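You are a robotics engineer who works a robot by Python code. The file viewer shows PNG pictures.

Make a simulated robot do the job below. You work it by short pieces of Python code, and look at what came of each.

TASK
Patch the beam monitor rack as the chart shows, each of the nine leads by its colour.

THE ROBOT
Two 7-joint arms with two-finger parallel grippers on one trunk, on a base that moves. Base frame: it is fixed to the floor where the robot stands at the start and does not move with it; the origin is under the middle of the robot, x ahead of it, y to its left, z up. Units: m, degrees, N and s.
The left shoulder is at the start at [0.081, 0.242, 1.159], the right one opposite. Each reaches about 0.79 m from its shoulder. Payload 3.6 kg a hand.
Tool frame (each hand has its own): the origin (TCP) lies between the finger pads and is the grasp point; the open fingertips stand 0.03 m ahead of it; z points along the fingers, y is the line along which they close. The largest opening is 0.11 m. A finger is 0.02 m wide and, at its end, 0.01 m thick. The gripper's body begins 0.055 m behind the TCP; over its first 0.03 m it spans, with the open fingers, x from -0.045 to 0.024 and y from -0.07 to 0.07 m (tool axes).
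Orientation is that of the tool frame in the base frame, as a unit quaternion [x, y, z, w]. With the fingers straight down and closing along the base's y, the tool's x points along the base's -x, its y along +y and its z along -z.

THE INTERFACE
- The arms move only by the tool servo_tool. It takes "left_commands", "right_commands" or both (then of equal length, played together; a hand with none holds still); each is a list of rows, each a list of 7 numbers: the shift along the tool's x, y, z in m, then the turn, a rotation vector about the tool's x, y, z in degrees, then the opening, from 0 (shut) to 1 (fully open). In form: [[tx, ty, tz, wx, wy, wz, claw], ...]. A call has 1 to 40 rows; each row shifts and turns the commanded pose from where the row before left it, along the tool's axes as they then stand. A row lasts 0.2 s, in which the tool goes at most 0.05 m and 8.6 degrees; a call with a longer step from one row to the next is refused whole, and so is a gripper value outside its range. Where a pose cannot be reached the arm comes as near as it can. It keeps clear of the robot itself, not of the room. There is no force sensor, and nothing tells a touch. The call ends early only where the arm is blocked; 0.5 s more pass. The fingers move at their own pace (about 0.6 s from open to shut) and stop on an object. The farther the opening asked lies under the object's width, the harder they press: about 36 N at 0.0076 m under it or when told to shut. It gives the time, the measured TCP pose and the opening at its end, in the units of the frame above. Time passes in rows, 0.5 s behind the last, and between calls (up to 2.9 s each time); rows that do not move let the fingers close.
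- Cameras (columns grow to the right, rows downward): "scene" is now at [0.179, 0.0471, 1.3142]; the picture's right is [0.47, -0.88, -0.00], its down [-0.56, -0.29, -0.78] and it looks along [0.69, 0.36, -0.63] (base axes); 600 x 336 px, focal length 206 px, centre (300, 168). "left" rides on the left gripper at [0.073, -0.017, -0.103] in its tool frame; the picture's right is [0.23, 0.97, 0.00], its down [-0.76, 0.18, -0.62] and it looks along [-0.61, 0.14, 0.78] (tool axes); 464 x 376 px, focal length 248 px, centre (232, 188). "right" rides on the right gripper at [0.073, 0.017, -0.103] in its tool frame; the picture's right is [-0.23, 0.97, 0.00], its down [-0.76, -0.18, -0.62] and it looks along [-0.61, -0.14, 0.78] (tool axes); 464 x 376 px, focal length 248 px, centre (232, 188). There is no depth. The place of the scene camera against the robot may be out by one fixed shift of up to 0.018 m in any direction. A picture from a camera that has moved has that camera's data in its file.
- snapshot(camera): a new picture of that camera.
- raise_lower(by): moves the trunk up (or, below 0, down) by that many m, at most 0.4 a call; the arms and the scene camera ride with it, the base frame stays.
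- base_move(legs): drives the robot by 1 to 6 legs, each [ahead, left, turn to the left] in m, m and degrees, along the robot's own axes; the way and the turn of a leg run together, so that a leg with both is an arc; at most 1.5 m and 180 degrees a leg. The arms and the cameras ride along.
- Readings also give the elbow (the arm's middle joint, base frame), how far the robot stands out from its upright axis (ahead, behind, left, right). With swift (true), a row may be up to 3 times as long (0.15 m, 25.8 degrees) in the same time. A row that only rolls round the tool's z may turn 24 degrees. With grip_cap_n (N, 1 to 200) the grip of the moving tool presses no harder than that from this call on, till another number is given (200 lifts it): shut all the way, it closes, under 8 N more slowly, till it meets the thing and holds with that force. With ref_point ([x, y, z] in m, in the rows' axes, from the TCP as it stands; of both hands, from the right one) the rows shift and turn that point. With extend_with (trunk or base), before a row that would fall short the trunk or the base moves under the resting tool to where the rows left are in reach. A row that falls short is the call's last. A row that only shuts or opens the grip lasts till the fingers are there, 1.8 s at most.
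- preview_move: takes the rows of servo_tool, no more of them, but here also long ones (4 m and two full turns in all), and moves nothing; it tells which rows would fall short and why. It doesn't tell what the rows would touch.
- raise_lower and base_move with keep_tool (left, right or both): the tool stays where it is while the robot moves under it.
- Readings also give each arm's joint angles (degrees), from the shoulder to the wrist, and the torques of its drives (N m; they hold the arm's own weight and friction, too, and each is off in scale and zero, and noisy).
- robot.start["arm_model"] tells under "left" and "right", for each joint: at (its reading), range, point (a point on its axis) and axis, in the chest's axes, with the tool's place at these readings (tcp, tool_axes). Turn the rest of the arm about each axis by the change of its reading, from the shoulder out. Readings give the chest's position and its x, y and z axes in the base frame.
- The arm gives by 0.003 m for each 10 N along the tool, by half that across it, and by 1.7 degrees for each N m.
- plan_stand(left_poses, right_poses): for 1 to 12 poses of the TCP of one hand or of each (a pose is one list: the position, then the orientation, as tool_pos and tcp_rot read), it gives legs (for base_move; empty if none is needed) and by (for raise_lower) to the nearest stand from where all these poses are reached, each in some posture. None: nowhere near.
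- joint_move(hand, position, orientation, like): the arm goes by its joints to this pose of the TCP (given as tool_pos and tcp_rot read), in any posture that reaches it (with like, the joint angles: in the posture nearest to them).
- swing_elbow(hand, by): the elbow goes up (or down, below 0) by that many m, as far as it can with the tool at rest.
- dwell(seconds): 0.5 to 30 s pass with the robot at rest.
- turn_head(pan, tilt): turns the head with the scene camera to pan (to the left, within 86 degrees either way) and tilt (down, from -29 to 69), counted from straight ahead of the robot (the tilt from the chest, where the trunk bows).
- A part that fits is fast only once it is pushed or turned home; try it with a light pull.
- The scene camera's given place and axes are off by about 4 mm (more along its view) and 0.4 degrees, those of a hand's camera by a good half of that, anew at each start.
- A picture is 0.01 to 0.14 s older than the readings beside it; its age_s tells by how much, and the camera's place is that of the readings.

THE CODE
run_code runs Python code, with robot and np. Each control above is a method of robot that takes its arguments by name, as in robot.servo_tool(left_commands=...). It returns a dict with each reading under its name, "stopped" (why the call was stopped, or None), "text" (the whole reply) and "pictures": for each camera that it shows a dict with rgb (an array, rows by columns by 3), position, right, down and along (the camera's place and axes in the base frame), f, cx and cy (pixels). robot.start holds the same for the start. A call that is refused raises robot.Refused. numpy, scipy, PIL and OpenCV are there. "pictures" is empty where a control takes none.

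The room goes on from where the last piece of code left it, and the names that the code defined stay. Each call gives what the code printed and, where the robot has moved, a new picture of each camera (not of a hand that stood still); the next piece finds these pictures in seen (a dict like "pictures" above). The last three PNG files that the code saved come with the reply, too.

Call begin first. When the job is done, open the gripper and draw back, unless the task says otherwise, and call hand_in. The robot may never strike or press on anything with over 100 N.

Request:
begin()

```text
The code runs in /workdir/runs/start0.
time: 0.0
left_tool_pos: [0.3931, 0.193, 0.9989]
left_tcp_rot: [-0.001, 1.0, 0.001, 0.0]
left_width: 0.1099
left_joint angles: [99.1, 51.0, -82.7, 128.0, 133.3, -117.6, 116.7]
left_joint torques: [10.83, 0.01, 5.61, 0.07, 0.06, 0.16, -0.06]
left_elbow: [0.3002, 0.4638, 1.1605]
right_tool_pos: [0.4395, -0.204, 1.0177]
right_tcp_rot: [0.001, 1.0, 0.0, 0.0]
right_width: 0.1097
right_joint angles: [106.2, 49.5, -88.3, 117.4, -121.5, 115.1, -150.1]
right_joint torques: [11.72, 0.07, 7.05, 0.24, 0.18, 0.02, 0.03]
right_elbow: [0.3023, -0.458, 1.1824]
trunk travel left (down, up): [-0.275, 0.488]
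robot x, y, heading: [0.0033, -0.0006, 0.1]
stands out: [0.495, 0.27, 0.531, 0.523]
chest position: [0.0623, -0.0003, 1.1626]
chest axes: [[0.9852, 0.0, -0.1713], [0.0, 1.0, 0.0], [0.1713, 0.0, 0.9852]]
head pan, tilt: [27.9, 38.9]
at 0 s; pictures: scene, right, left
```

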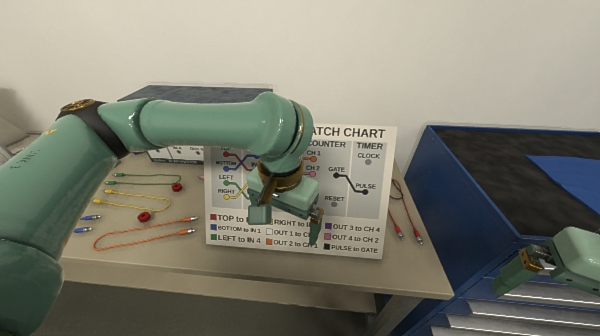

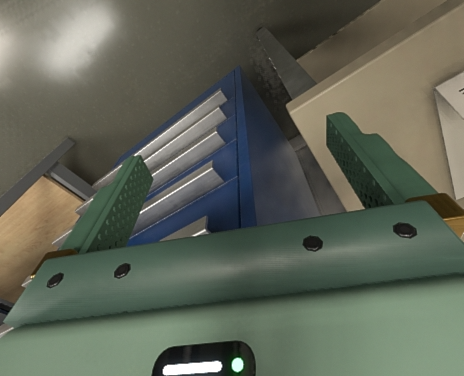

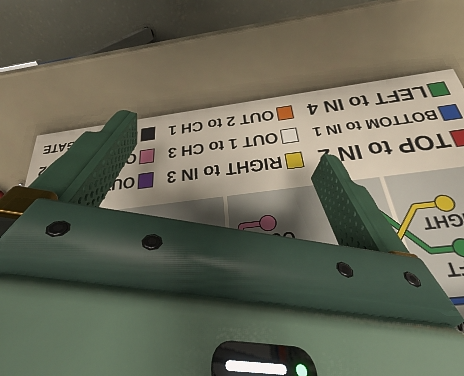

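```python
import numpy as np, json
s=robot.start
for k,v in s.items():
    if k not in('pictures','text'): print(k, v)
for c,p in s['pictures'].items():
    print(c,{k:(v if k!='rgb' else v.shape) for k,v in p.items()})
print([m for m in dir(robot) if not m.startswith('_')])
```

```text
stopped None
time 0.0
left_tool_pos [0.3931, 0.193, 0.9989]
left_tcp_rot [-0.001, 1.0, 0.001, 0.0]
left_width 0.1099
left_joint angles [99.1, 51.0, -82.7, 128.0, 133.3, -117.6, 116.7]
left_joint torques [10.83, 0.01, 5.61, 0.07, 0.06, 0.16, -0.06]
left_elbow [0.3002, 0.4638, 1.1605]
right_tool_pos [0.4395, -0.204, 1.0177]
right_tcp_rot [0.001, 1.0, 0.0, 0.0]
right_width 0.1097
right_joint angles [106.2, 49.5, -88.3, 117.4, -121.5, 115.1, -150.1]
right_joint torques [11.72, 0.07, 7.05, 0.24, 0.18, 0.02, 0.03]
right_elbow [0.3023, -0.458, 1.1824]
trunk travel left (down, up) [-0.275, 0.488]
robot x, y, heading [0.0033, -0.0006, 0.1]
stands out [0.495, 0.27, 0.531, 0.523]
chest position [0.0623, -0.0003, 1.1626]
chest axes [[0.9852, 0.0, -0.1713], [0.0, 1.0, 0.0], [0.1713, 0.0, 0.9852]]
head pan, tilt [27.9, 38.9]
arm_model {'left': {'at': [99.11, 51.03, -82.73, 128.0, 133.3, -117.55, 116.71], 'range': [[-66.0, 170.0], [-23.0, 147.0], [-147.0, 147.0], [2.0, 144.0], [-164.0, 164.0], [-164.0, 164.0], [-172.0, 172.0]], 'point': [[0.0193, 0.1737, 0.0002], [0.0193, 0.2417, 0.0002], [0.0774, 0.3145, 0.0095], [0.2347, 0.4661, 0.0386], [0.2808, 0.3833, 0.0576], [0.3204, 0.1933, 0.0838], [0.3298, 0.1933, 0.0296]], 'axis': [[0.0, -1.0, 0.0], [-0.1589, 0.0, 0.9873], [-0.6209, -0.7775, -0.1], [0.2548, -0.0796, -0.9637], [-0.2018, 0.9703, -0.1335], [-0.8483, 0.3886, 0.3598], [-0.1717, 0.0002, 0.9852]], 'slides': [False, False, False, False, False, False, False], 'tcp': [0.353, 0.1933, -0.1034], 'tool_axes':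 [[-0.9852, -0.001, -0.1717], [-0.0009, 1.0, -0.0004], [0.1717, -0.0002, -0.9852]]}, 'right': {'at': [106.23, 49.53, -88.34, 117.35, -121.48, 115.06, -150.07], 'range': [[-66.0, 170.0], [-23.0, 147.0], [-147.0, 147.0], [2.0, 144.0], [-164.0, 164.0], [-164.0, 164.0], [-172.0, 172.0]], 'point': [[0.0193, -0.1737, 0.0002], [0.0193, -0.2417, 0.0002], [0.0776, -0.3129, 0.0172], [0.2348, -0.4601, 0.0639], [0.2933, -0.3858, 0.0838], [0.3628, -0.2045, 0.1094], [0.3722, -0.2045, 0.0552]], 'axis': [[0.0, -1.0, 0.0], [0.28, 0.0, -0.96], [0.6231, -0.7607, 0.1817], [-0.301, -0.0188, 0.9534], [0.3549, 0.9258, 0.1303], [-0.34, 0.7504, -0.5668], [0.1714, 0.0001, -0.9852]], 'slides': [False, False, False, False, False, False, False], 'tcp': [0.3954, -0.2045, -0.0778], 'tool_axes': [[-0.9852, -0.0002, -0.1714], [-0.0002, 1.0, 0.0], [0.1714, 0.0001, -0.9852]]}}
scene {'position': array([0.179 , 0.0471, 1.3142]), 'right': array([ 4.677e-01, -8.839e-01, -3.000e-04]), 'down': array([-0.5557, -0.2938, -0.7778]), 'along': array([ 0.6874,  0.3639, -0.6286]), 'f': 206.0, 'cx': 300.0, 'cy': 168.0, 'age_s': 0.093, 'rgb': (336, 600, 3)}
right {'position': array([ 0.3652, -0.1882,  1.1186]), 'right': array([ 2.258e-01,  9.742e-01, -5.000e-04]), 'down': array([ 0.7622, -0.1763,  0.6228]), 'along': array([ 0.6066, -0.1411, -0.7824]), 'f': 247.9, 'cx': 232.0, 'cy': 188.0, 'age_s': 0.085, 'rgb': (376, 464, 3)}
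left {'position': array([0.3187, 0.1762, 1.1008]), 'right': array([-0.2279,  0.9737, -0.0014]), 'down': array([0.7614, 0.1791, 0.623 ]), 'along': array([ 0.6069,  0.1409, -0.7822]), 'f': 247.9, 'cx': 232.0, 'cy': 188.0, 'age_s': 0.11, 'rgb': (376, 464, 3)}
['Refused', 'start']
at 0 s; pictures: none, as the robot has not moved
```

```python
from scipy.spatial.transform import Rotation as R, Slerp
from PIL import Image, ImageDraw
import cv2
S={'last':robot.start}
np.set_printoptions(precision=4,suppress=True)
def upd(r):
    if 'left_tool_pos' in r: S['last']=r
    if r.get('stopped'): print('STOPPED:',r['stopped'])
    return r
def pose(h):
    r=S['last']; return np.array(r[h+'_tool_pos']),R.from_quat(r[h+'_tcp_rot'])
GR={'left':1.0,'right':1.0}
def rows_to(p0,R0,p1,R1,g,step=0.04,ang=7.5,nmin=1):
    d=np.linalg.norm(p1-p0); a=np.degrees((R0.inv()*R1).magnitude())
    n=max(nmin,int(np.ceil(d/step)),int(np.ceil(a/ang)))
    sl=Slerp([0,1],R.concatenate([R0,R1])); rows=[]; pp,RR=p0,R0
    for i in range(1,n+1):
        t=i/n; p=p0+(p1-p0)*t; Rn=sl(t)
        rows.append(list(RR.inv().apply(p-pp))+list(np.degrees((RR.inv()*Rn).as_rotvec()))+[g])
        pp,RR=p,Rn
    return [[float(x) for x in r] for r in rows]
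def move(h,p=None,Rot=None,g=None,step=0.04,ang=7.5,**kw):
    p0,R0=pose(h)
    p=p0 if p is None else np.array(p,float); Rot=R0 if Rot is None else Rot
    if g is not None: GR[h]=g
    rows=rows_to(p0,R0,p,Rot,GR[h],step,ang)
    while rows:
        r=upd(robot.servo_tool(**{h+'_commands':rows[:40]},**kw)); rows=rows[40:]
        if r.get('stopped'): break
    p2,R2=pose(h)
    print(h,'at',p2,'err',np.round((p2-p)*1000,1),'ang',round(np.degrees((R2.inv()*Rot).magnitude()),2),'w',r[h+'_width'])
    return r
def snap(c):
    r=robot.snapshot(camera=c); return r['pictures'][c]
def save(p,name,scale=2,box=None,rot=0):
    im=Image.fromarray(np.asarray(p['rgb'] if isinstance(p,dict) else p).astype(np.uint8))
    if box: im=im.crop(box)
    im=im.resize((int(im.width*scale),int(im.height*scale)),Image.LANCZOS)
    if rot: im=im.rotate(rot,expand=True)
    im.save(name)
def ray(p,u,v):
    d=np.array(p['along'])+np.array(p['right'])*(u-p['cx'])/p['f']+np.array(p['down'])*(v-p['cy'])/p['f']
    return np.array(p['position']),d/np.linalg.norm(d)
def onz(p,u,v,z):
    o,d=ray(p,u,v); return o+d*(z-o[2])/d[2]
def proj(p,X):
    d=np.array(X)-np.array(p['position']); z=d@np.array(p['along'])
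    return np.array([p['cx']+p['f']*(d@np.array(p['right']))/z,p['cy']+p['f']*(d@np.array(p['down']))/z]).T
def tri(obs):
    A=np.zeros((3,3));b=np.zeros(3)
    for p,u,v in obs:
        o,d=ray(p,u,v);M=np.eye(3)-np.outer(d,d);A+=M;b+=M@o
    X=np.linalg.solve(A,b)
    return X,[np.round(proj(p,X)-[u,v],1) for p,u,v in obs]
P0=robot.start['pictures']
r=upd(robot.raise_lower(by=0.15))
print(r['text'])
```

```text
time: 2.3
left_tool_pos: [0.3934, 0.1933, 1.1486]
left_tcp_rot: [-0.002, 1.0, -0.001, -0.002]
left_width: 0.1099
left_joint angles: [107.0, 47.7, -100.6, 118.9, 129.9, -102.9, 102.2]
left_joint torques: [12.16, -0.74, 6.21, -0.24, 0.17, 0.04, 0.0]
left_elbow: [0.267, 0.4529, 1.3603]
right_tool_pos: [0.44, -0.2048, 1.1651]
right_tcp_rot: [0.0, 1.0, 0.001, 0.001]
right_width: 0.1097
right_joint angles: [107.6, 45.5, -99.5, 107.9, -113.9, 105.9, -152.2]
right_joint torques: [13.13, -0.18, 7.24, 0.26, 0.23, 0.1, 0.0]
right_elbow: [0.2738, -0.4439, 1.3607]
trunk travel left (down, up): [-0.425, 0.338]
robot x, y, heading: [0.0033, -0.0006, 0.1]
stands out: [0.494, 0.27, 0.52, 0.512]
chest position: [0.0229, 0.0001, 1.3112]
chest axes: [[0.9982, 0.0, -0.0605], [0.0, 1.0, 0.0], [0.0605, 0.0, 0.9982]]
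head pan, tilt: [27.9, 38.9]
at 2 s; pictures: scene, right, left
```

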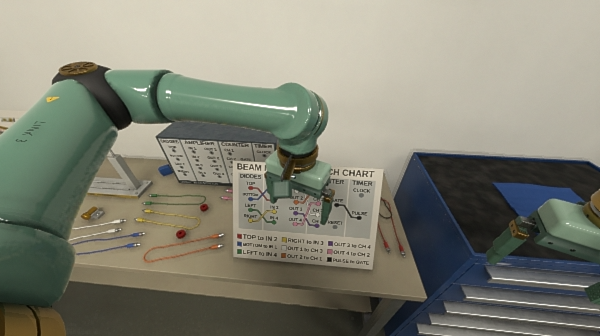

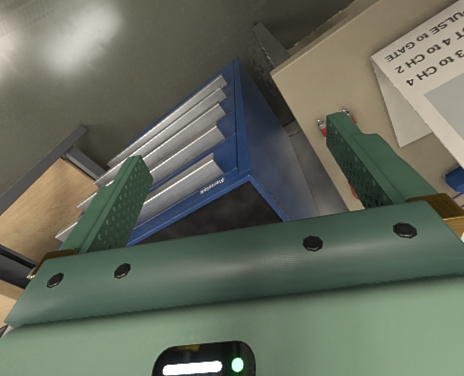

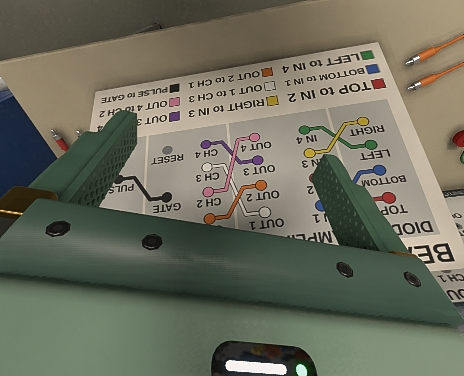

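```python
save(seen['left'],'a.png',2.5,rot=180)
r=upd(robot.swing_elbow(hand='left',by=-0.25)); print(r['text'])
r=move('left',[0.33,0.03,1.12])
print(r['text'])
save(snap('scene'),'b.png',2.5)
```

```text
time: 3.8
left_tool_pos: [0.3934, 0.1932, 1.1498]
left_tcp_rot: [-0.001, 1.0, -0.001, -0.001]
left_width: 0.1099
left_joint angles: [67.3, 40.6, -52.2, 119.0, 149.7, -157.4, 138.1]
left_joint torques: [12.22, 1.42, 5.24, 2.35, 0.11, 0.12, -0.05]
left_elbow: [0.2753, 0.427, 1.2163]
left hand out of reach, approached as far as the arm can: row 1
right_tool_pos: [0.4397, -0.2047, 1.1656]
right_tcp_rot: [0.0, 1.0, 0.0, -0.001]
right_width: 0.1097
right_joint angles: [108.4, 45.3, -100.5, 107.7, -113.1, 105.3, -152.0]
right_joint torques: [13.26, -0.19, 7.35, 0.22, 0.26, 0.08, -0.03]
right_elbow: [0.2755, -0.447, 1.368]
trunk travel left (down, up): [-0.425, 0.338]
robot x, y, heading: [0.0033, -0.0006, 0.1]
stands out: [0.495, 0.27, 0.502, 0.511]
chest position: [0.0224, -0.0, 1.3113]
chest axes: [[0.9982, 0.0, -0.0601], [0.0, 1.0, 0.0001], [0.0601, -0.0001, 0.9982]]
head pan, tilt: [27.9, 38.9]
left at [0.3266 0.0292 1.1173] err [-3.4 -0.8 -2.7] ang 0.34 w 0.1099
time: 5.3
left_tool_pos: [0.3266, 0.0292, 1.1173]
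left_tcp_rot: [-0.001, 1.0, 0.002, -0.001]
left_width: 0.1099
left_joint angles: [78.6, 17.7, -76.2, 118.8, 130.6, -132.6, 147.2]
left_joint torques: [11.74, -1.06, 5.98, 1.63, 0.03, 0.21, -0.1]
left_elbow: [0.3399, 0.3103, 1.2387]
right_tool_pos: [0.4393, -0.2053, 1.1673]
right_tcp_rot: [0.0, 1.0, 0.0, -0.001]
right_width: 0.1097
right_joint angles: [108.3, 45.2, -100.6, 107.6, -113.1, 105.2, -152.0]
right_joint torques: [12.61, -0.38, 7.18, 0.05, 0.18, -0.05, 0.04]
right_elbow: [0.2755, -0.447, 1.368]
left joints allow a turn about the tool's z of: [340.0, -100.0]
trunk travel left (down, up): [-0.425, 0.338]
robot x, y, heading: [0.0033, -0.0006, 0.1]
stands out: [0.494, 0.27, 0.372, 0.512]
chest position: [0.0218, -0.0007, 1.3112]
chest axes: [[0.9982, 0.0001, -0.0592], [-0.0001, 1.0, 0.0002], [0.0592, -0.0002, 0.9982]]
head pan, tilt: [27.9, 38.9]
at 5 s; pictures: scene, left, a.png, b.png
```

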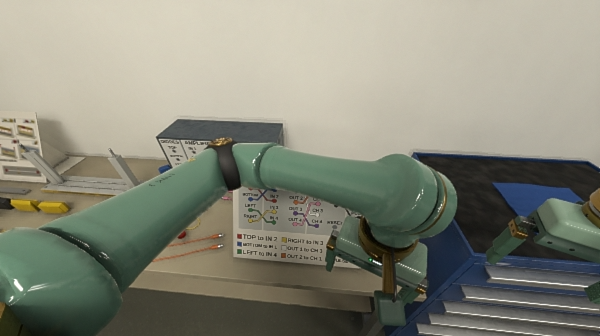

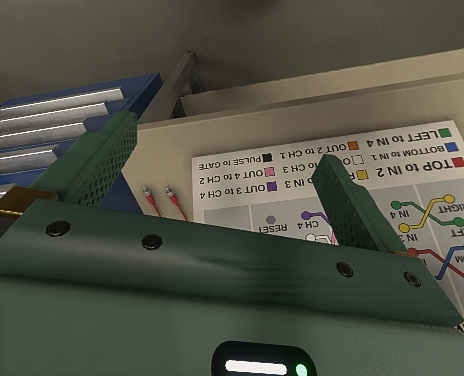

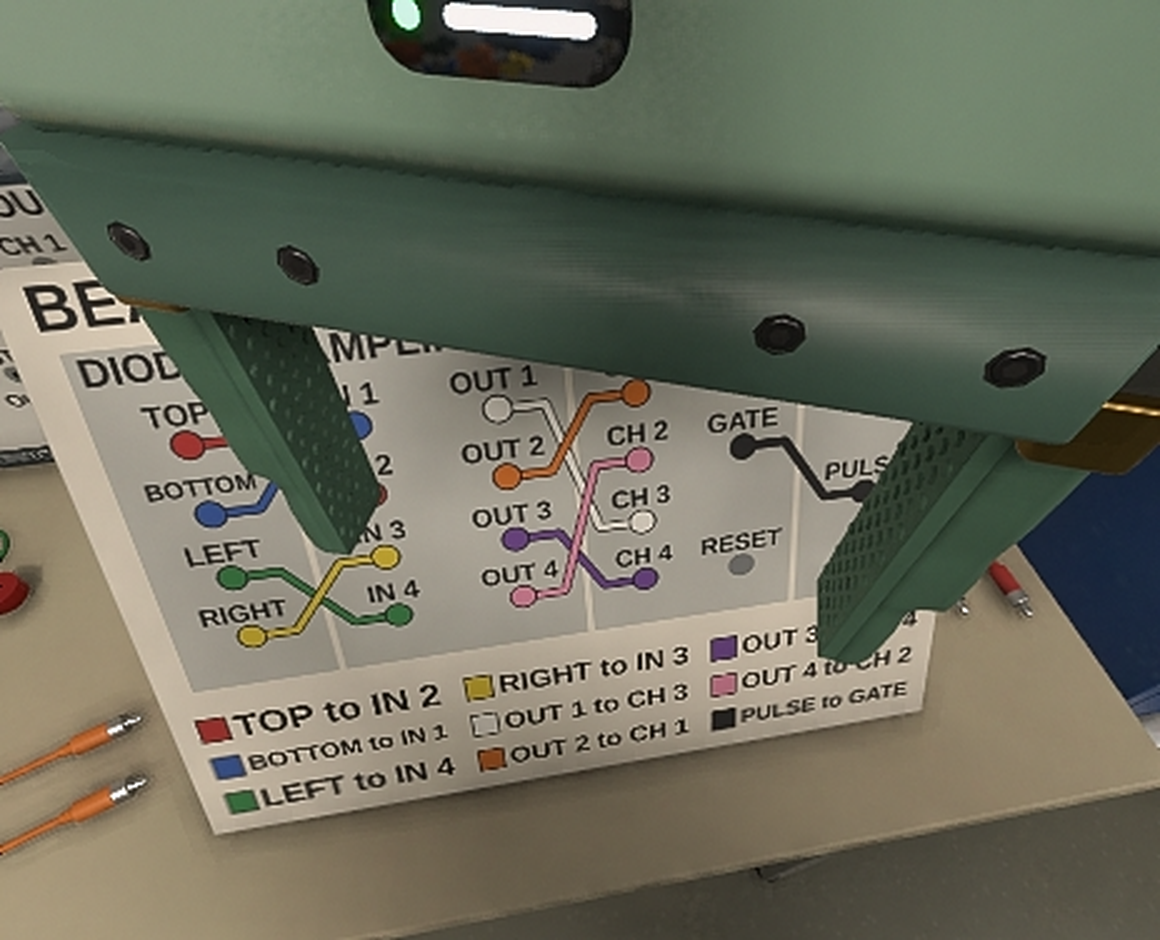

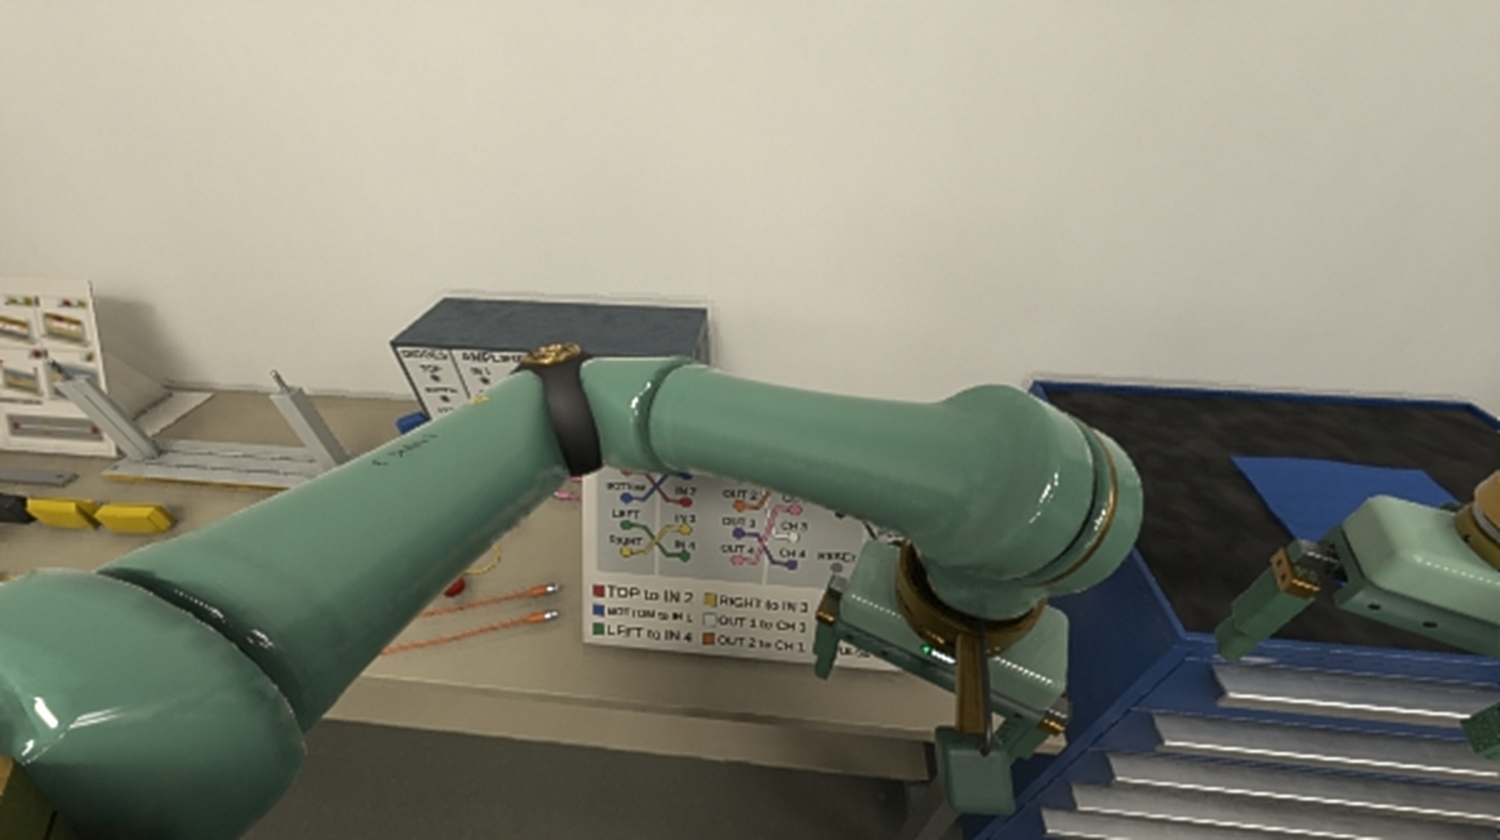

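```python
sc=seen['scene']; lf=seen['left']
print(tri([(P0['scene'],206,243),(sc,233.5,256.5),(P0['left'],455,69)]))
print(tri([(P0['scene'],452,295),(sc,426,298),(P0['right'],287,104)]))
for z in (0.75,0.8):
  print(z,[onz(P0['scene'],u,v,z) for u,v in [(452,295),(62,257),(395,162),(376,252),(206,243),(150,162),(193,218),(100,218)]])
```

```text
(array([0.3228, 0.3913, 0.8417]), [array([ 0.4, -1.3]), array([-0.6, -1.3]), array([-3.1, -7. ])])
(array([ 0.4725, -0.1522,  0.846 ]), [array([ 0.5, -0.7]), array([-0.7, -0.4]), array([-1.1, -1.6])])
0.75 [array([ 0.5302, -0.1919,  0.75  ]), array([0.1246, 0.7832, 0.75  ]), array([1.0347, 0.0144, 0.75  ]), array([ 0.5568, -0.0018,  0.75  ]), array([0.3471, 0.4557, 0.75  ]), array([0.5171, 0.9935, 0.75  ]), array([0.3927, 0.5661, 0.75  ]), array([0.247 , 0.8417, 0.75  ])]
0.8 [array([ 0.4991, -0.1707,  0.8   ]), array([0.1294, 0.718 , 0.8   ]), array([0.9589, 0.0173, 0.8   ]), array([0.5233, 0.0025, 0.8   ]), array([0.3322, 0.4195, 0.8   ]), array([0.4872, 0.9096, 0.8   ]), array([0.3738, 0.5201, 0.8   ]), array([0.241 , 0.7713, 0.8   ])]
at 5 s; pictures: none, as the robot has not moved
```

```python
print(tri([(P0['scene'],397,127),(sc,383.5,168)]))
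print(tri([(P0['scene'],140,85),(sc,177,119.5)]), tri([(P0['scene'],272,85),(sc,283,123)]),tri([(P0['scene'],117,101),(sc,156,137)]))
r=move('left',[0.36,0.22,1.2]); r=move('right',[0.36,-0.22,1.2])
r=upd(robot.base_move(legs=[[-0.08,0,0],[0,0,22.7]])); print(r['text'])
```

```text
(array([0.6377, 0.05  , 1.1007]), [array([-0.1, -0. ]), array([0., 0.])])
(array([0.5442, 0.8071, 1.1123]), [array([ 2.3, -1.7]), array([-1.9,  1.5])]) (array([0.7249, 0.4355, 1.1111]), [array([-0.1,  0. ]), array([ 0.1, -0. ])]) (array([0.4613, 0.8214, 1.0809]), [array([ 0.2, -0.1]), array([-0.2,  0.1])])
left at [0.362  0.2203 1.2004] err [2.  0.3 0.4] ang 0.26 w 0.1099
right at [ 0.3588 -0.2187  1.1996] err [-1.2  1.3 -0.4] ang 0.47 w 0.1097
time: 10.7
left_tool_pos: [0.1724, 0.3432, 1.2001]
left_tcp_rot: [-0.196, 0.981, 0.0, -0.001]
left_width: 0.1099
left_joint angles: [88.4, 53.0, -68.7, 124.8, 147.8, -134.5, 122.4]
left_joint torques: [11.04, 0.0, 5.19, -0.79, 0.12, 0.06, 0.0]
left_elbow: [-0.03, 0.5326, 1.3077]
right_tool_pos: [0.3377, -0.0639, 1.2]
right_tcp_rot: [-0.195, 0.981, 0.001, -0.001]
right_width: 0.1097
right_joint angles: [113.5, 54.7, -97.9, 125.4, -111.0, 110.0, -145.5]
right_joint torques: [10.18, -0.94, 6.61, -0.25, 0.17, -0.08, 0.06]
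right_elbow: [0.3229, -0.3544, 1.3775]
trunk travel left (down, up): [-0.428, 0.335]
robot x, y, heading: [-0.0774, -0.0032, 22.7]
stands out: [0.42, 0.317, 0.544, 0.545]
chest position: [-0.0581, 0.0078, 1.3152]
chest axes: [[0.9219, 0.3831, -0.0575], [-0.3837, 0.9235, 0.0004], [0.0532, 0.0217, 0.9983]]
head pan, tilt: [27.9, 38.9]
at 11 s; pictures: scene, right, left
```

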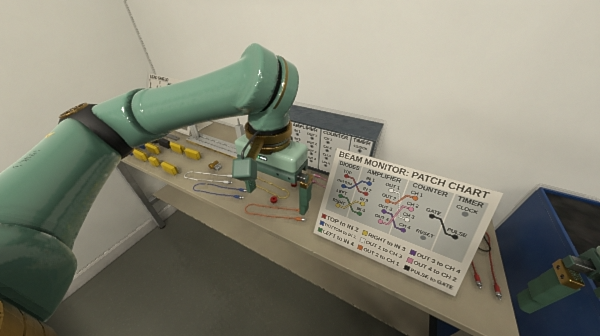

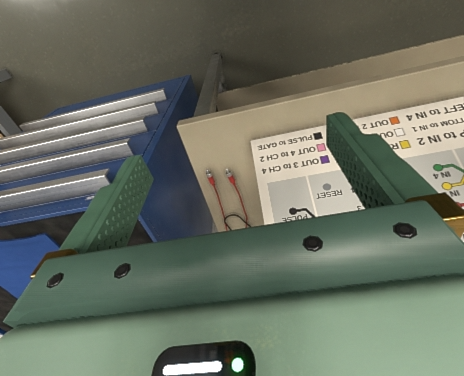

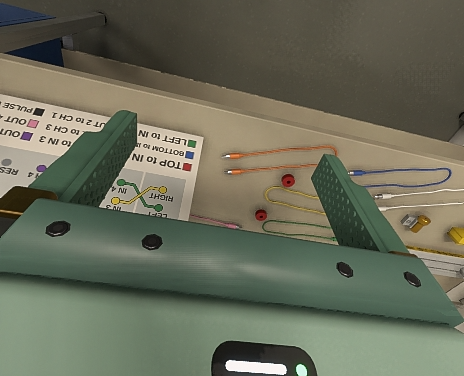

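```python
sc1=seen['scene']; lf1=seen['left']; rt1=seen['right']
save(sc1,'c.png',3,box=(140,80,520,320))
r=upd(robot.base_move(legs=[[0,0.45,0]])); 
r=upd(robot.turn_head(pan=0,tilt=38)); print(r['text'])
save(snap('scene'),'b.png',2.5)
```

```text
time: 15.3
left_tool_pos: [-0.006, 0.7557, 1.1997]
left_tcp_rot: [-0.202, 0.979, 0.0, -0.001]
left_width: 0.1099
left_joint angles: [88.5, 53.0, -68.7, 124.8, 147.8, -134.5, 122.4]
left_joint torques: [10.69, 0.65, 5.32, -0.33, 0.13, 0.15, -0.05]
left_elbow: [-0.2081, 0.9448, 1.3064]
right_tool_pos: [0.1658, 0.3513, 1.1983]
right_tcp_rot: [-0.201, 0.98, 0.0, 0.0]
right_width: 0.1097
right_joint angles: [113.4, 54.7, -97.9, 125.4, -111.0, 109.9, -145.5]
right_joint torques: [10.18, -1.68, 6.26, -0.34, 0.17, 0.02, 0.03]
right_elbow: [0.1527, 0.0602, 1.3836]
trunk travel left (down, up): [-0.428, 0.335]
robot x, y, heading: [-0.2497, 0.412, 23.3]
stands out: [0.421, 0.317, 0.544, 0.545]
chest position: [-0.2319, 0.4193, 1.3149]
chest axes: [[0.9177, 0.393, -0.0576], [-0.3937, 0.9193, 0.0], [0.0529, 0.0227, 0.9983]]
head pan, tilt: [0.1, 37.9]
at 15 s; pictures: scene, right, left, c.png, b.png
```

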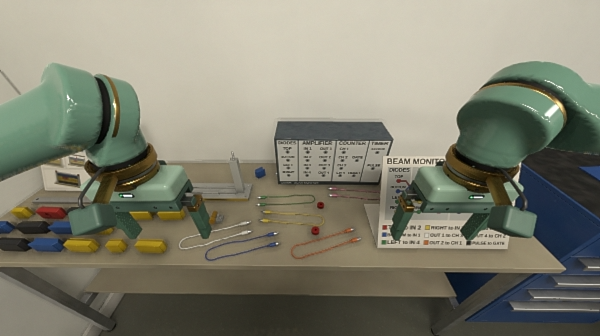

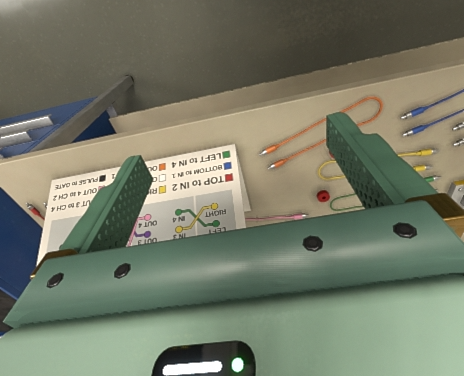

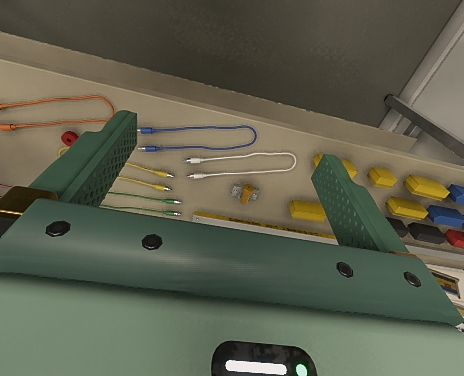

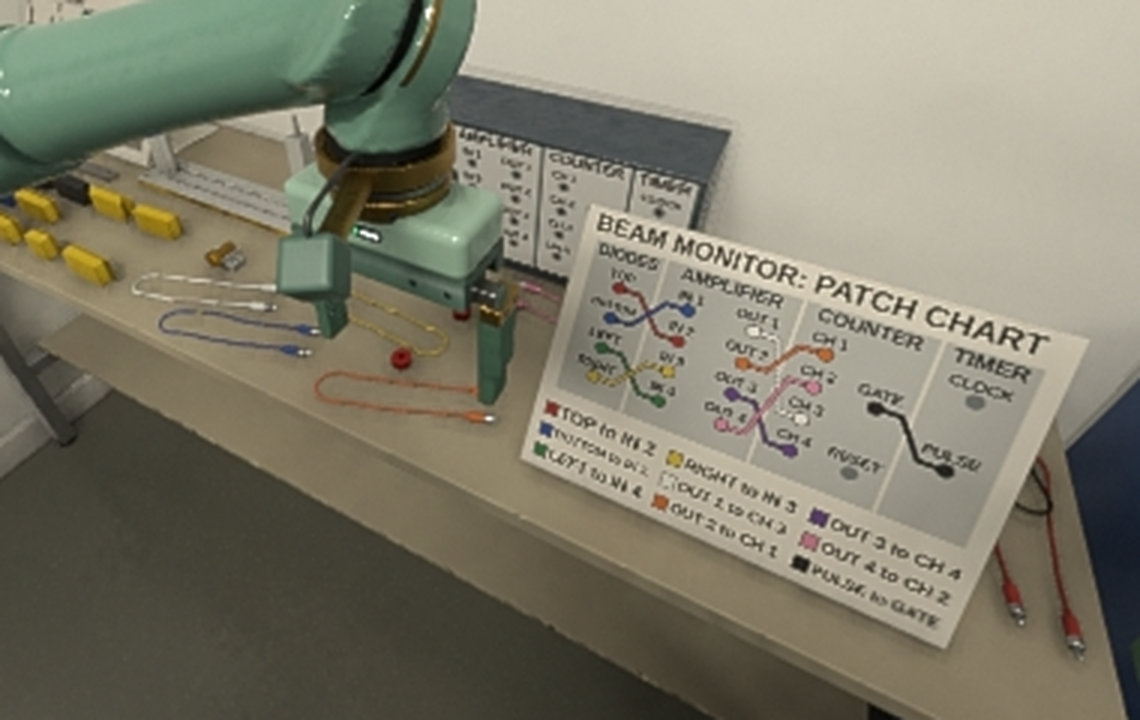

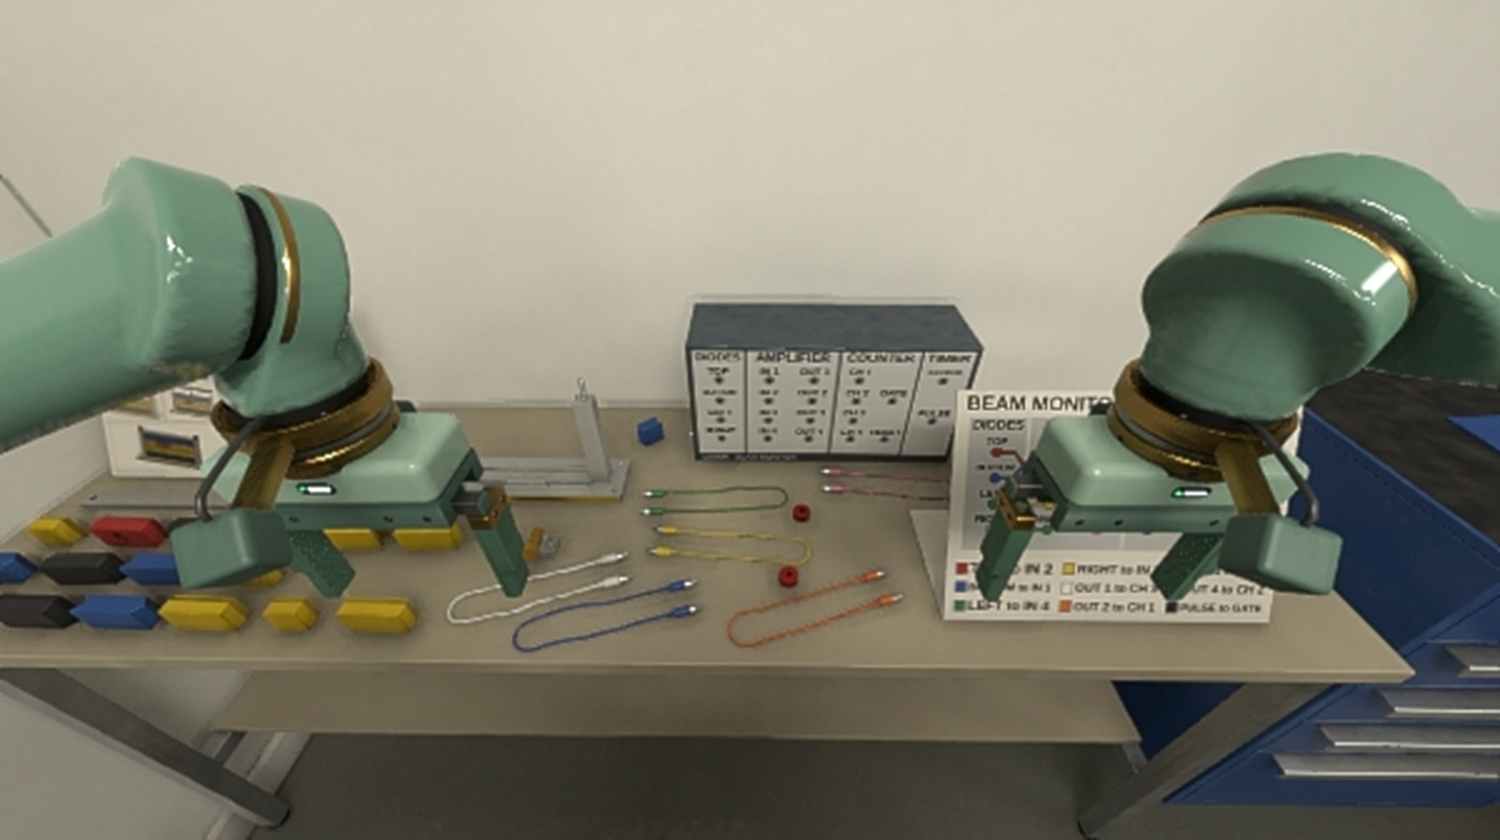

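```python
import time
sc2=seen['scene']; lf2=seen['left']; rt2=seen['right']
def ang(a,b): return np.degrees(np.arctan2(-(b-a)[0],(b-a)[1]))
z=0.845
a,b=onz(sc2,564,270,z),onz(sc2,20,263,z); print(a,b,ang(a,b))
a,b=onz(sc2,378,184,z),onz(sc2,279,184,z); print(a,b,ang(a,b))
print(tri([(sc2,274.5,138.5),(sc,156,137),(P0['scene'],117,101)]))
print(tri([(sc2,382,121.5),(sc,283,123),(sc1,383,123.5)]))
print(tri([(sc2,393,138.5),(sc1,374,141)]))
print(tri([(sc2,377.5,247.5),(sc1,313.5,233),(sc,233.5,256.5)]))
print(tri([(sc2,384,157),(sc1,337,149)]))
```

```text
[ 0.4688 -0.1492  0.845 ] [-0.1696  1.3927  0.845 ] 22.491971133593527
[0.6455 0.414  0.845 ] [0.4699 0.8231 0.845 ] 23.234702242586284
(array([0.4615, 0.8211, 1.0817]), [array([-0. ,  0.4]), array([-0.2, -0.1]), array([ 0.2, -0.4])])
(array([0.7691, 0.4659, 1.0844]), [array([-0.1,  0.1]), array([-0.3, -0. ]), array([ 0.3, -0. ])])
(array([0.6297, 0.4123, 1.0843]), [array([-0. ,  0.7]), array([ 0.2, -0.7])])
(array([0.3169, 0.3791, 0.8534]), [array([0.1, 0.1]), array([-0.3, -0.3]), array([0.3, 0.1])])
(array([0.4538, 0.4338, 1.1106]), [array([ 0., -0.]), array([-0. ,  0.1])])
at 15 s; pictures: none, as the robot has not moved
```

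```python
TH=22.5; RT=R.from_euler('z',TH,degrees=True); RTi=RT.inv()
def T(p): return RTi.apply(np.array(p,float))
def B(p): return RT.apply(np.array(p,float))
def pose(h):
    r=S['last']; return T(r[h+'_tool_pos']),RTi*R.from_quat(r[h+'_tcp_rot'])
def cv(p):
    if p.get('T'): return p
    q=dict(p); q['T']=True
    for k in('position','right','down','along'): q[k]=T(p[k])
    return q
def snap(c):
    r=upd(robot.snapshot(camera=c)); p=cv(r['pictures'][c])
    if c!='scene': p['tool']=pose(c)
    return p
sc0,scA,sc1,sc2,lf1,lf2,rt1,rt2=[cv(x) for x in (P0['scene'],sc,sc1,sc2,lf1,lf2,rt1,rt2)]
def ori(yaw=0,pitch=90,roll=0):
    # camera on top / far side; pitch = fingers below the horizontal
    base=R.from_matrix(np.array([[0,0,1],[0,-1,0],[1,0,0]]).T.T)
    return R.from_euler('z',yaw,degrees=True)*R.from_euler('y',pitch,degrees=True)*base*R.from_euler('z',roll,degrees=True)
print(ori(0,45).as_matrix())
def jm(h,p,Rot,like=None):
    kw={} if like is None else {'like':[float(x) for x in like]}
    r=upd(robot.joint_move(hand=h,position=[float(x) for x in B(p)],orientation=[float(x) for x in (RT*Rot).as_quat()],**kw))
    st(h); return r
def st(h=None):
    r=S['last']
    for hh in ([h] if h else ['left','right']):
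        p,Q=pose(hh); z=Q.apply([0,0,1])
        print(hh,p,'z',z,'w',r[hh+'_width'],'q',r[hh+'_joint angles'],'elbow',T(r[hh+'_elbow']))
    if not h:
        b=r['robot x, y, heading']; print('base',T([b[0],b[1],0])[:2],b[2]-TH,'chest',T(r['chest position']),r['stands out'],r['trunk travel left (down, up)'])
st()
for n,(u,v) in dict(rackBL=(279,184),rackBR=(378,184),edge=(300,266),chartBL=(377.5,247.5),chartfoot=(364,204),chartBR=(508,249),corner=(564,270),pink=(330,188),green=(259,197),yel=(262,211),wh=(250,222),blue=(277,233),org=(353,230)).items(): print(n,onz(sc2,u,v,0.845))
for p in ([0.4615,0.8211,1.0817],[0.7691,0.4659,1.0844],[0.6297,0.4123,1.0843],[0.4538,0.4338,1.1106],[0.6377,0.05,1.1007]): print(T(p))
```

```text
[[ 0.7071  0.      0.7071]
 [ 0.     -1.      0.    ]
 [ 0.7071  0.     -0.7071]]
left [0.2837 0.7005 1.1997] z [-0.002   0.0004 -1.    ] w 0.1099 q [88.5, 53.0, -68.7, 124.8, 147.8, -134.5, 122.4] elbow [0.1693 0.9525 1.3064]
right [0.2876 0.2611 1.1983] z [ 0.  0. -1.] w 0.1097 q [113.4, 54.7, -97.9, 125.4, -111.0, 109.9, -145.5] elbow [ 0.1641 -0.0028  1.3836]
base [-0.073   0.4762] 0.8000000000000007 chest [-0.0538  0.4761  1.3149] [0.421, 0.317, 0.544, 0.545] [-0.428, 0.335]
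rackBL [0.7491 0.5806 0.845 ]
rackBR [0.7548 0.1355 0.845 ]
edge [0.378  0.4814 0.845 ]
chartBL [0.4431 0.2258 0.845 ]
chartfoot [0.6342 0.2261 0.845 ]
chartBR [ 0.4432 -0.2016  0.845 ]
corner [ 0.376  -0.3172  0.845 ]
pink [0.726 0.354 0.845]
green [0.6676 0.6569 0.845 ]
yel [0.5927 0.6324 0.845 ]
wh [0.5401 0.6686 0.845 ]
blue [0.4943 0.5639 0.845 ]
org [0.5101 0.294  0.845 ]
[0.7406 0.582  1.0817]
[0.8888 0.1361 1.0844]
[0.7395 0.1399 1.0843]
[0.5853 0.2271 1.1106]
[ 0.6083 -0.1978  1.1007]
at 15 s; pictures: none, as the robot has not moved
```

```python
from scipy.optimize import least_squares
AM=robot.start['arm_model']
def chest(r=None):
    r=r or S['last']; return T(r['chest position']), RTi.as_matrix()@np.array(r['chest axes']).T
def rod(a,t):
    K=np.array([[0,-a[2],a[1]],[a[2],0,-a[0]],[-a[1],a[0],0]]); return np.eye(3)+np.sin(t)*K+(1-np.cos(t))*K@K
_M={h:(np.array(AM[h]['at']),np.array(AM[h]['point']),np.array([np.array(a)/np.linalg.norm(a) for a in AM[h]['axis']]),np.array(AM[h]['tcp']),R.from_matrix(np.array(AM[h]['tool_axes']).T).as_matrix(),np.array(AM[h]['range'])) for h in AM}
def fk(h,q,ch=None):
    at,pt,ax,tcp,ta,_=_M[h]; c,C=ch or chest()
    A=C.copy(); t=c.copy(); pts=[]
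    for i in range(7):
        pts.append(A@pt[i]+t)
        Q=rod(ax[i],np.radians(q[i]-at[i])); t=t+A@(pt[i]-Q@pt[i]); A=A@Q
    return A@tcp+t,A@ta,np.array(pts)
for h in('left','right'):
    p,A,pts=fk(h,S['last'][h+'_joint angles']); print(p,pose(h)[0],np.degrees((R.from_matrix(A).inv()*pose(h)[1]).magnitude()));print(pts)
def ik(h,p,Rot,q0,ch=None,w=0.002):
    rg=_M[h][5]; mid=rg.mean(1); half=(rg[:,1]-rg[:,0])/2; Rm=Rot.as_matrix(); ch=ch or chest()
    def f(q):
        pp,A,_=fk(h,q,ch); return np.r_[(pp-p)*10,R.from_matrix(A@Rm.T).as_rotvec()*2,w*((q-mid)/half)**3]
    s=least_squares(f,np.clip(q0,rg[:,0]+1,rg[:,1]-1),bounds=(rg[:,0],rg[:,1]),x_scale=50,max_nfev=80)
    return s.x,np.linalg.norm(s.fun[:6])
def iks(h,p,Rot,n=16,ch=None):
    rg=_M[h][5]; out=[]; rs=np.random.RandomState(0)
    for i in range(n):
        q,e=ik(h,np.array(p,float),Rot,rs.uniform(rg[:,0],rg[:,1]),ch)
        if e<0.005 and not any(np.abs(q-o).max()<25 for o in out): out.append(q)
    for q in out: print(np.round(q),'margin',round(np.minimum(q-rg[:,0],rg[:,1]-q).min()),'elbow',fk(h,q,ch)[2][3])
    return out
t=time.time()
print('L');iks('left',[0.45,0.55,1.1],ori(0,55))
print('R');iks('right',[0.45,0.3,1.2],ori(0,55))
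print(time.time()-t)
```

```text
[0.2836 0.7007 1.2001] [0.2837 0.7005 1.1997] 0.16940756023601508
[[-0.0366  0.6501  1.314 ]
 [-0.0374  0.7181  1.314 ]
 [ 0.0178  0.7935  1.3093]
 [ 0.1695  0.9534  1.3071]
 [ 0.2243  0.8793  1.3362]
 [ 0.2836  0.7006  1.3901]
 [ 0.2836  0.7007  1.3351]]
[0.286  0.2616 1.1995] [0.2876 0.2611 1.1983] 0.13318403450042884
[[-0.0324  0.3027  1.314 ]
 [-0.0316  0.2347  1.314 ]
 [ 0.02    0.1589  1.3326]
 [ 0.164  -0.001   1.3803]
 [ 0.2212  0.0766  1.3881]
 [ 0.2862  0.2613  1.3895]
 [ 0.2861  0.2614  1.3345]]
L
[  99.   23. -107.  103. -149.   84.   66.] margin 15 elbow [0.2595 0.8165 1.3339]
[ 35. -11. -23. 103. 121. 131. -28.] margin 12 elbow [0.1452 0.6514 1.0682]
[  69.   22.  -71.  103.   73. -112.  -74.] margin 41 elbow [0.238  0.8147 1.1998]
[  39.   -3.  -30.  103.   47. -133. -102.] margin 20 elbow [0.1636 0.6903 1.0751]
R
[  95.   44.  -85.  113. -150.  100.   39.] margin 14 elbow [0.2148 0.0414 1.325 ]
[ 45. -19.   2. 113.  85. 162. -83.] margin 2 elbow [0.1868 0.336  1.1135]
[  94.   44.  -82.  113.   92. -102.  -79.] margin 31 elbow [0.2153 0.0418 1.319 ]
[  45.  -18.    2.  113.   54. -164. -115.] margin 0 elbow [0.1877 0.3314 1.1122]
[ -51.  143.   53.  113. -124.   67.   63.] margin 4 elbow [0.1954 0.0699 1.4537]
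8.552659273147583
at 15 s; pictures: none, as the robot has not moved
```

```python
r=jm('left',[0.42,0.62,1.12],ori(0,50),like=[69,22,-71,103,73,-112,-74])
r=jm('right',[0.42,0.28,1.24],ori(0,50),like=[94,44,-82,113,92,-102,-79])
st()
```

```text
left [0.4207 0.62   1.1196] z [ 0.6457  0.0016 -0.7636] w 0.1099 q [67.9, 37.4, -70.2, 120.2, 71.9, -111.9, -71.8] elbow [0.2057 0.8894 1.2072]
right [0.42   0.2794 1.2371] z [ 0.643  -0.0043 -0.7658] w 0.1097 q [96.7, 50.2, -79.0, 122.8, 94.9, -106.7, -74.5] elbow [0.1951 0.0174 1.3297]
left [0.417  0.6197 1.1198] z [ 0.6407  0.0008 -0.7678] w 0.1099 q [67.8, 37.2, -69.5, 120.3, 72.7, -112.8, -71.6] elbow [0.2036 0.886  1.2056]
right [0.42   0.2794 1.2371] z [ 0.643  -0.0043 -0.7658] w 0.1097 q [96.7, 50.2, -79.0, 122.8, 94.9, -106.7, -74.5] elbow [0.1951 0.0174 1.3297]
base [-0.073   0.4762] 0.8000000000000007 chest [-0.053   0.4763  1.31  ] [0.522, 0.317, 0.478, 0.53] [-0.428, 0.335]
at 24 s; pictures: scene, right, left
```

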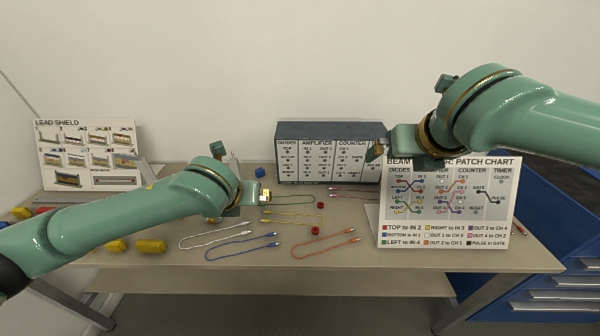

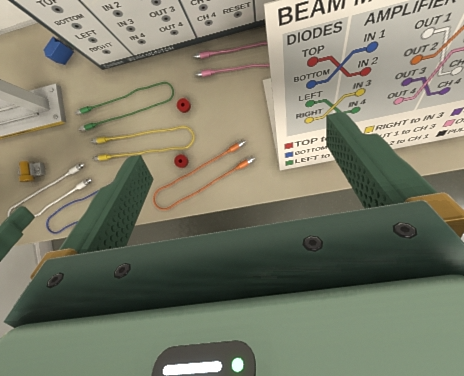

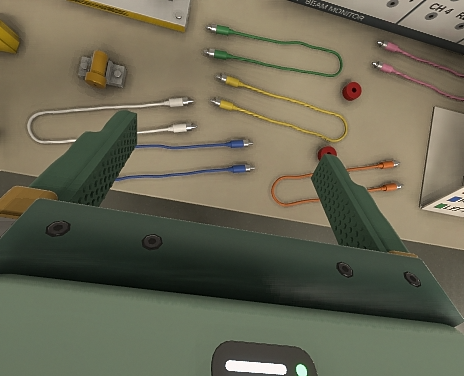

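```python
L3=snap('left');R3=snap('right');S3=snap('scene')
save(L3,'a.png',2.5)
r=move('left',[0.40,0.68,1.2])
r=upd(robot.base_move(legs=[[0.09,-0.12,-0.8]])); st()
r=move('right',[0.70,0.05,1.2],ori(0,45))
R4=snap('right'); save(R4,'b.png',2.5); st()
```

```text
left at [0.4025 0.681  1.2019] err [2.5 1.  1.9] ang 0.19 w 0.1099
left [0.495  0.5537 1.201 ] z [ 0.6426 -0.009  -0.7662] w 0.1099 q [76.7, 48.8, -62.7, 127.3, 90.3, -116.5, -73.7] elbow [0.2768 0.8127 1.2578]
right [0.5074 0.1513 1.2389] z [ 0.6442 -0.0107 -0.7648] w 0.1097 q [96.9, 50.3, -78.9, 122.8, 95.0, -106.7, -74.6] elbow [ 0.2758 -0.1119  1.3286]
base [0.0147 0.3542] 0.0 chest [0.0377 0.3539 1.3097] [0.52, 0.327, 0.532, 0.53] [-0.424, 0.339]
right at [0.7    0.0512 1.1992] err [-0.   1.2 -0.8] ang 0.23 w 0.1097
left [0.4948 0.5534 1.2012] z [ 0.6426 -0.009  -0.7662] w 0.1099 q [76.7, 48.8, -62.7, 127.3, 90.3, -116.5, -73.7] elbow [0.2768 0.8127 1.2578]
right [0.7    0.0512 1.1992] z [ 0.7057  0.0035 -0.7085] w 0.1097 q [85.5, 41.1, -71.5, 74.6, 77.1, -74.1, -124.3] elbow [ 0.3094 -0.0714  1.2841]
base [0.0147 0.3542] 0.0 chest [0.0375 0.3537 1.3097] [0.713, 0.327, 0.531, 0.499] [-0.424, 0.339]
at 29 s; pictures: scene, right, left, a.png, b.png
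```

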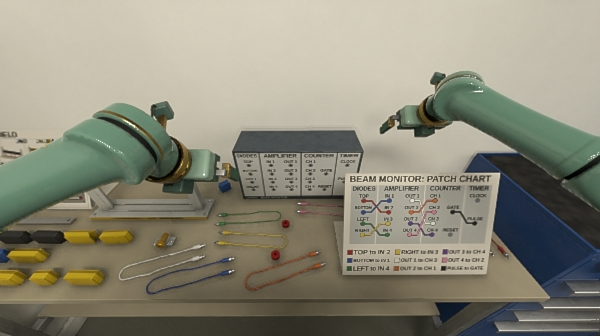

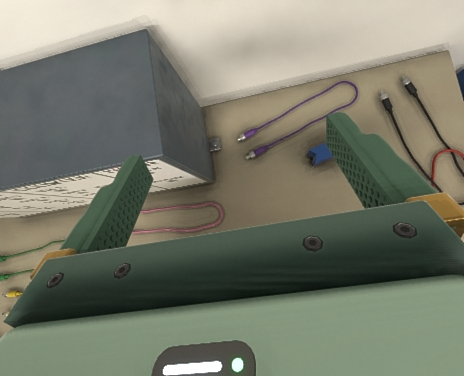

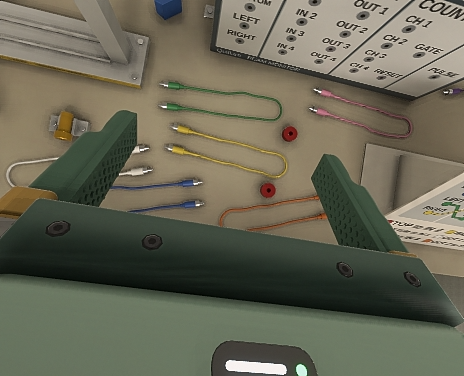

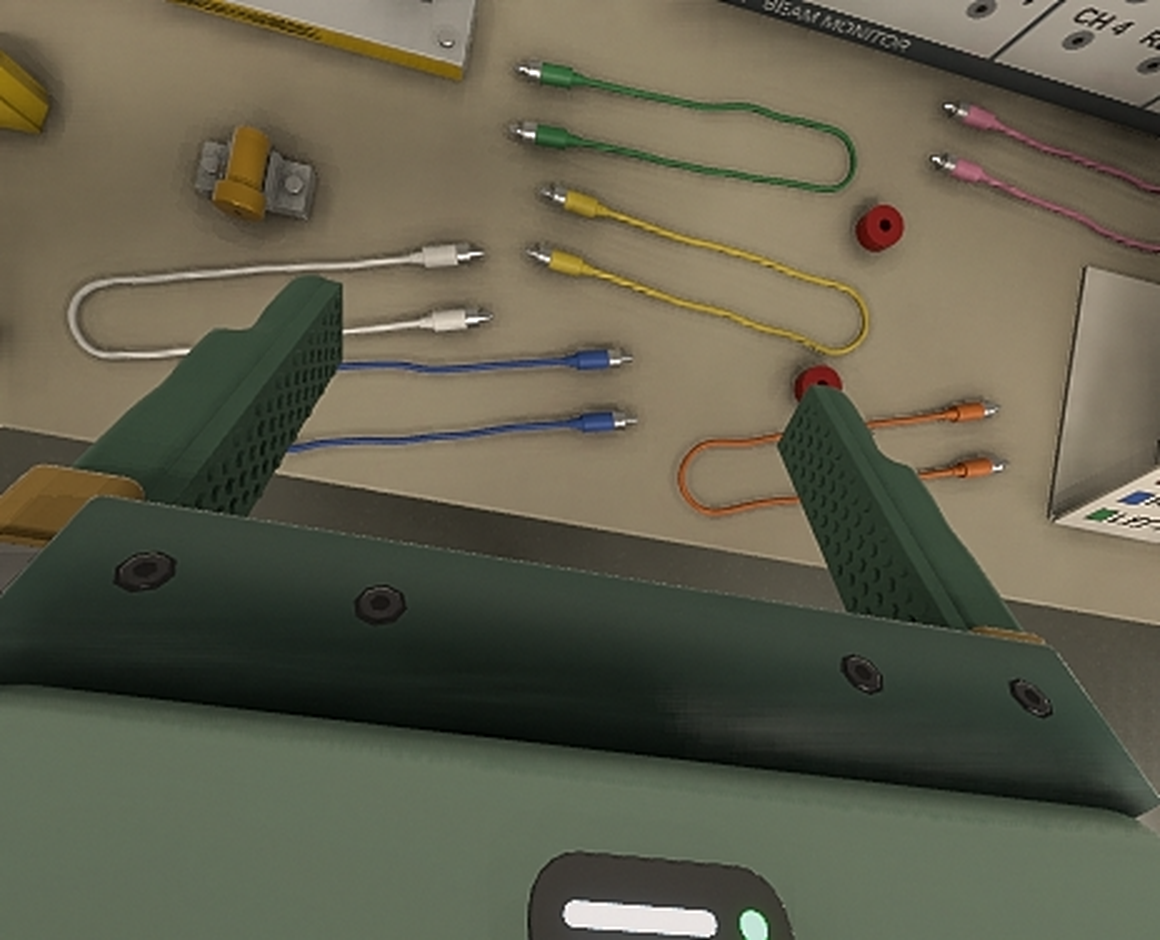

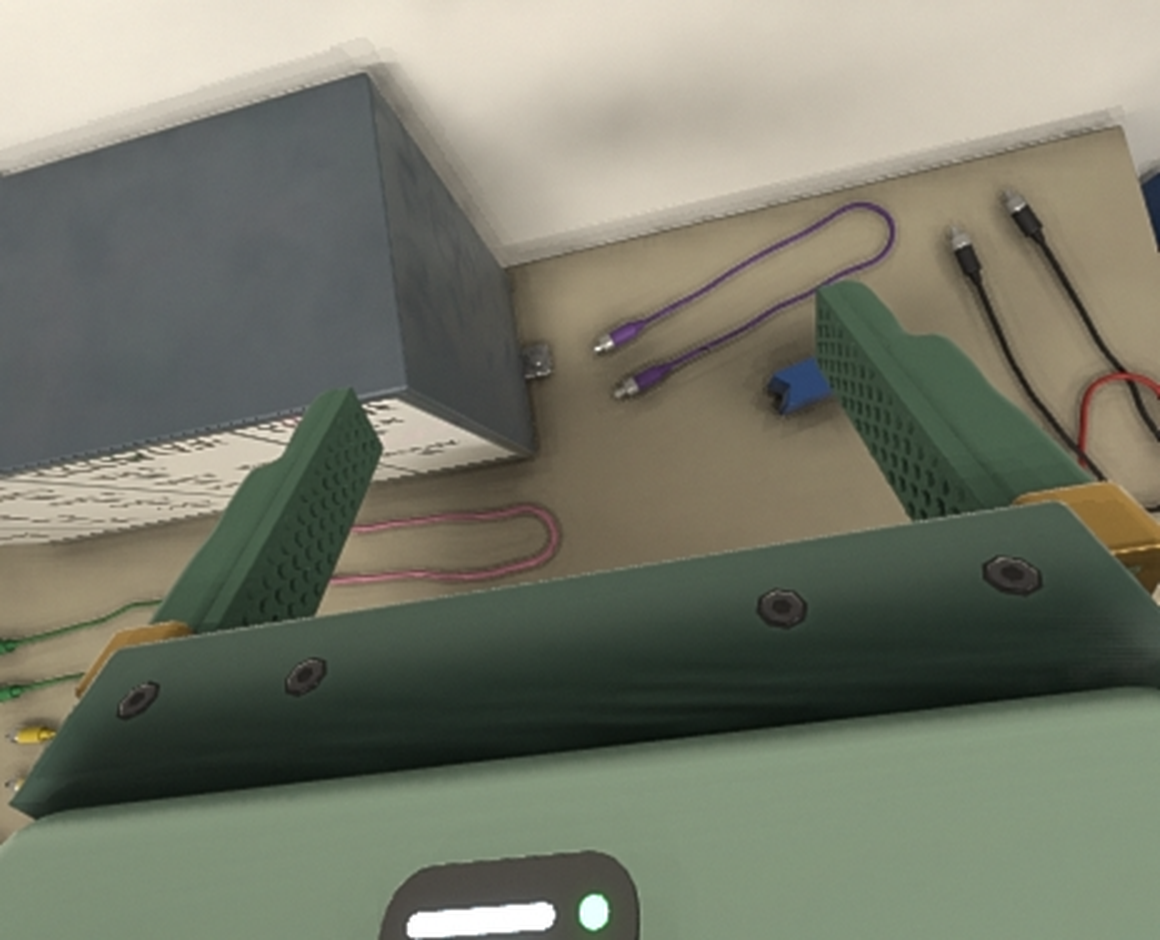

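```python
L4=snap('left')
r=move('right',[0.68,-0.17,1.22],ori(0,55)); R5=snap('right')
r=move('right',[0.56,-0.27,1.22],ori(0,50)); R6=snap('right')
def ortho(p,x0,x1,y0,y1,z=0.848,res=0.001,grid=0.05):
    xs=np.arange(x1,x0,-res); ys=np.arange(y1,y0,-res)
    X,Y=np.meshgrid(xs,ys,indexing='ij'); P=np.stack([X,Y,np.full_like(X,z)],-1).reshape(-1,3)
    uv=proj(p,P).reshape(X.shape+(2,)).astype(np.float32)
    im=cv2.remap(np.asarray(p['rgb']).astype(np.uint8),uv[...,0]-0.5,uv[...,1]-0.5,cv2.INTER_CUBIC)
    im=Image.fromarray(im); d=ImageDraw.Draw(im,'RGBA')
    if grid:
        for x in np.arange(np.ceil(x0/grid)*grid,x1,grid):
            r_=(x1-x)/res; d.line([(0,r_),(im.width,r_)],fill=(0,255,255,60)); d.text((2,r_),'%.3f'%x,fill=(255,255,0))
        for y in np.arange(np.ceil(y0/grid)*grid,y1,grid):
            c=(y1-y)/res; d.line([(c,0),(c,im.height)],fill=(0,255,255,60)); d.text((c,2),'%.3f'%y,fill=(255,255,0))
    return im
ortho(L4,0.35,0.95,0.05,1.0).save('a.png')
ortho(R5,0.55,0.95,-0.4,0.3,res=0.0007).save('b.png')
ortho(R6,0.35,0.95,-0.45,0.1).save('c.png')
```

```text
right at [ 0.6827 -0.1711  1.2214] err [ 2.7 -1.1  1.4] ang 0.37 w 0.1097
right at [ 0.5539 -0.2698  1.219 ] err [-6.1  0.2 -1. ] ang 0.57 w 0.1097
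at 32 s; pictures: scene, right, a.png, b.png, c.png
```

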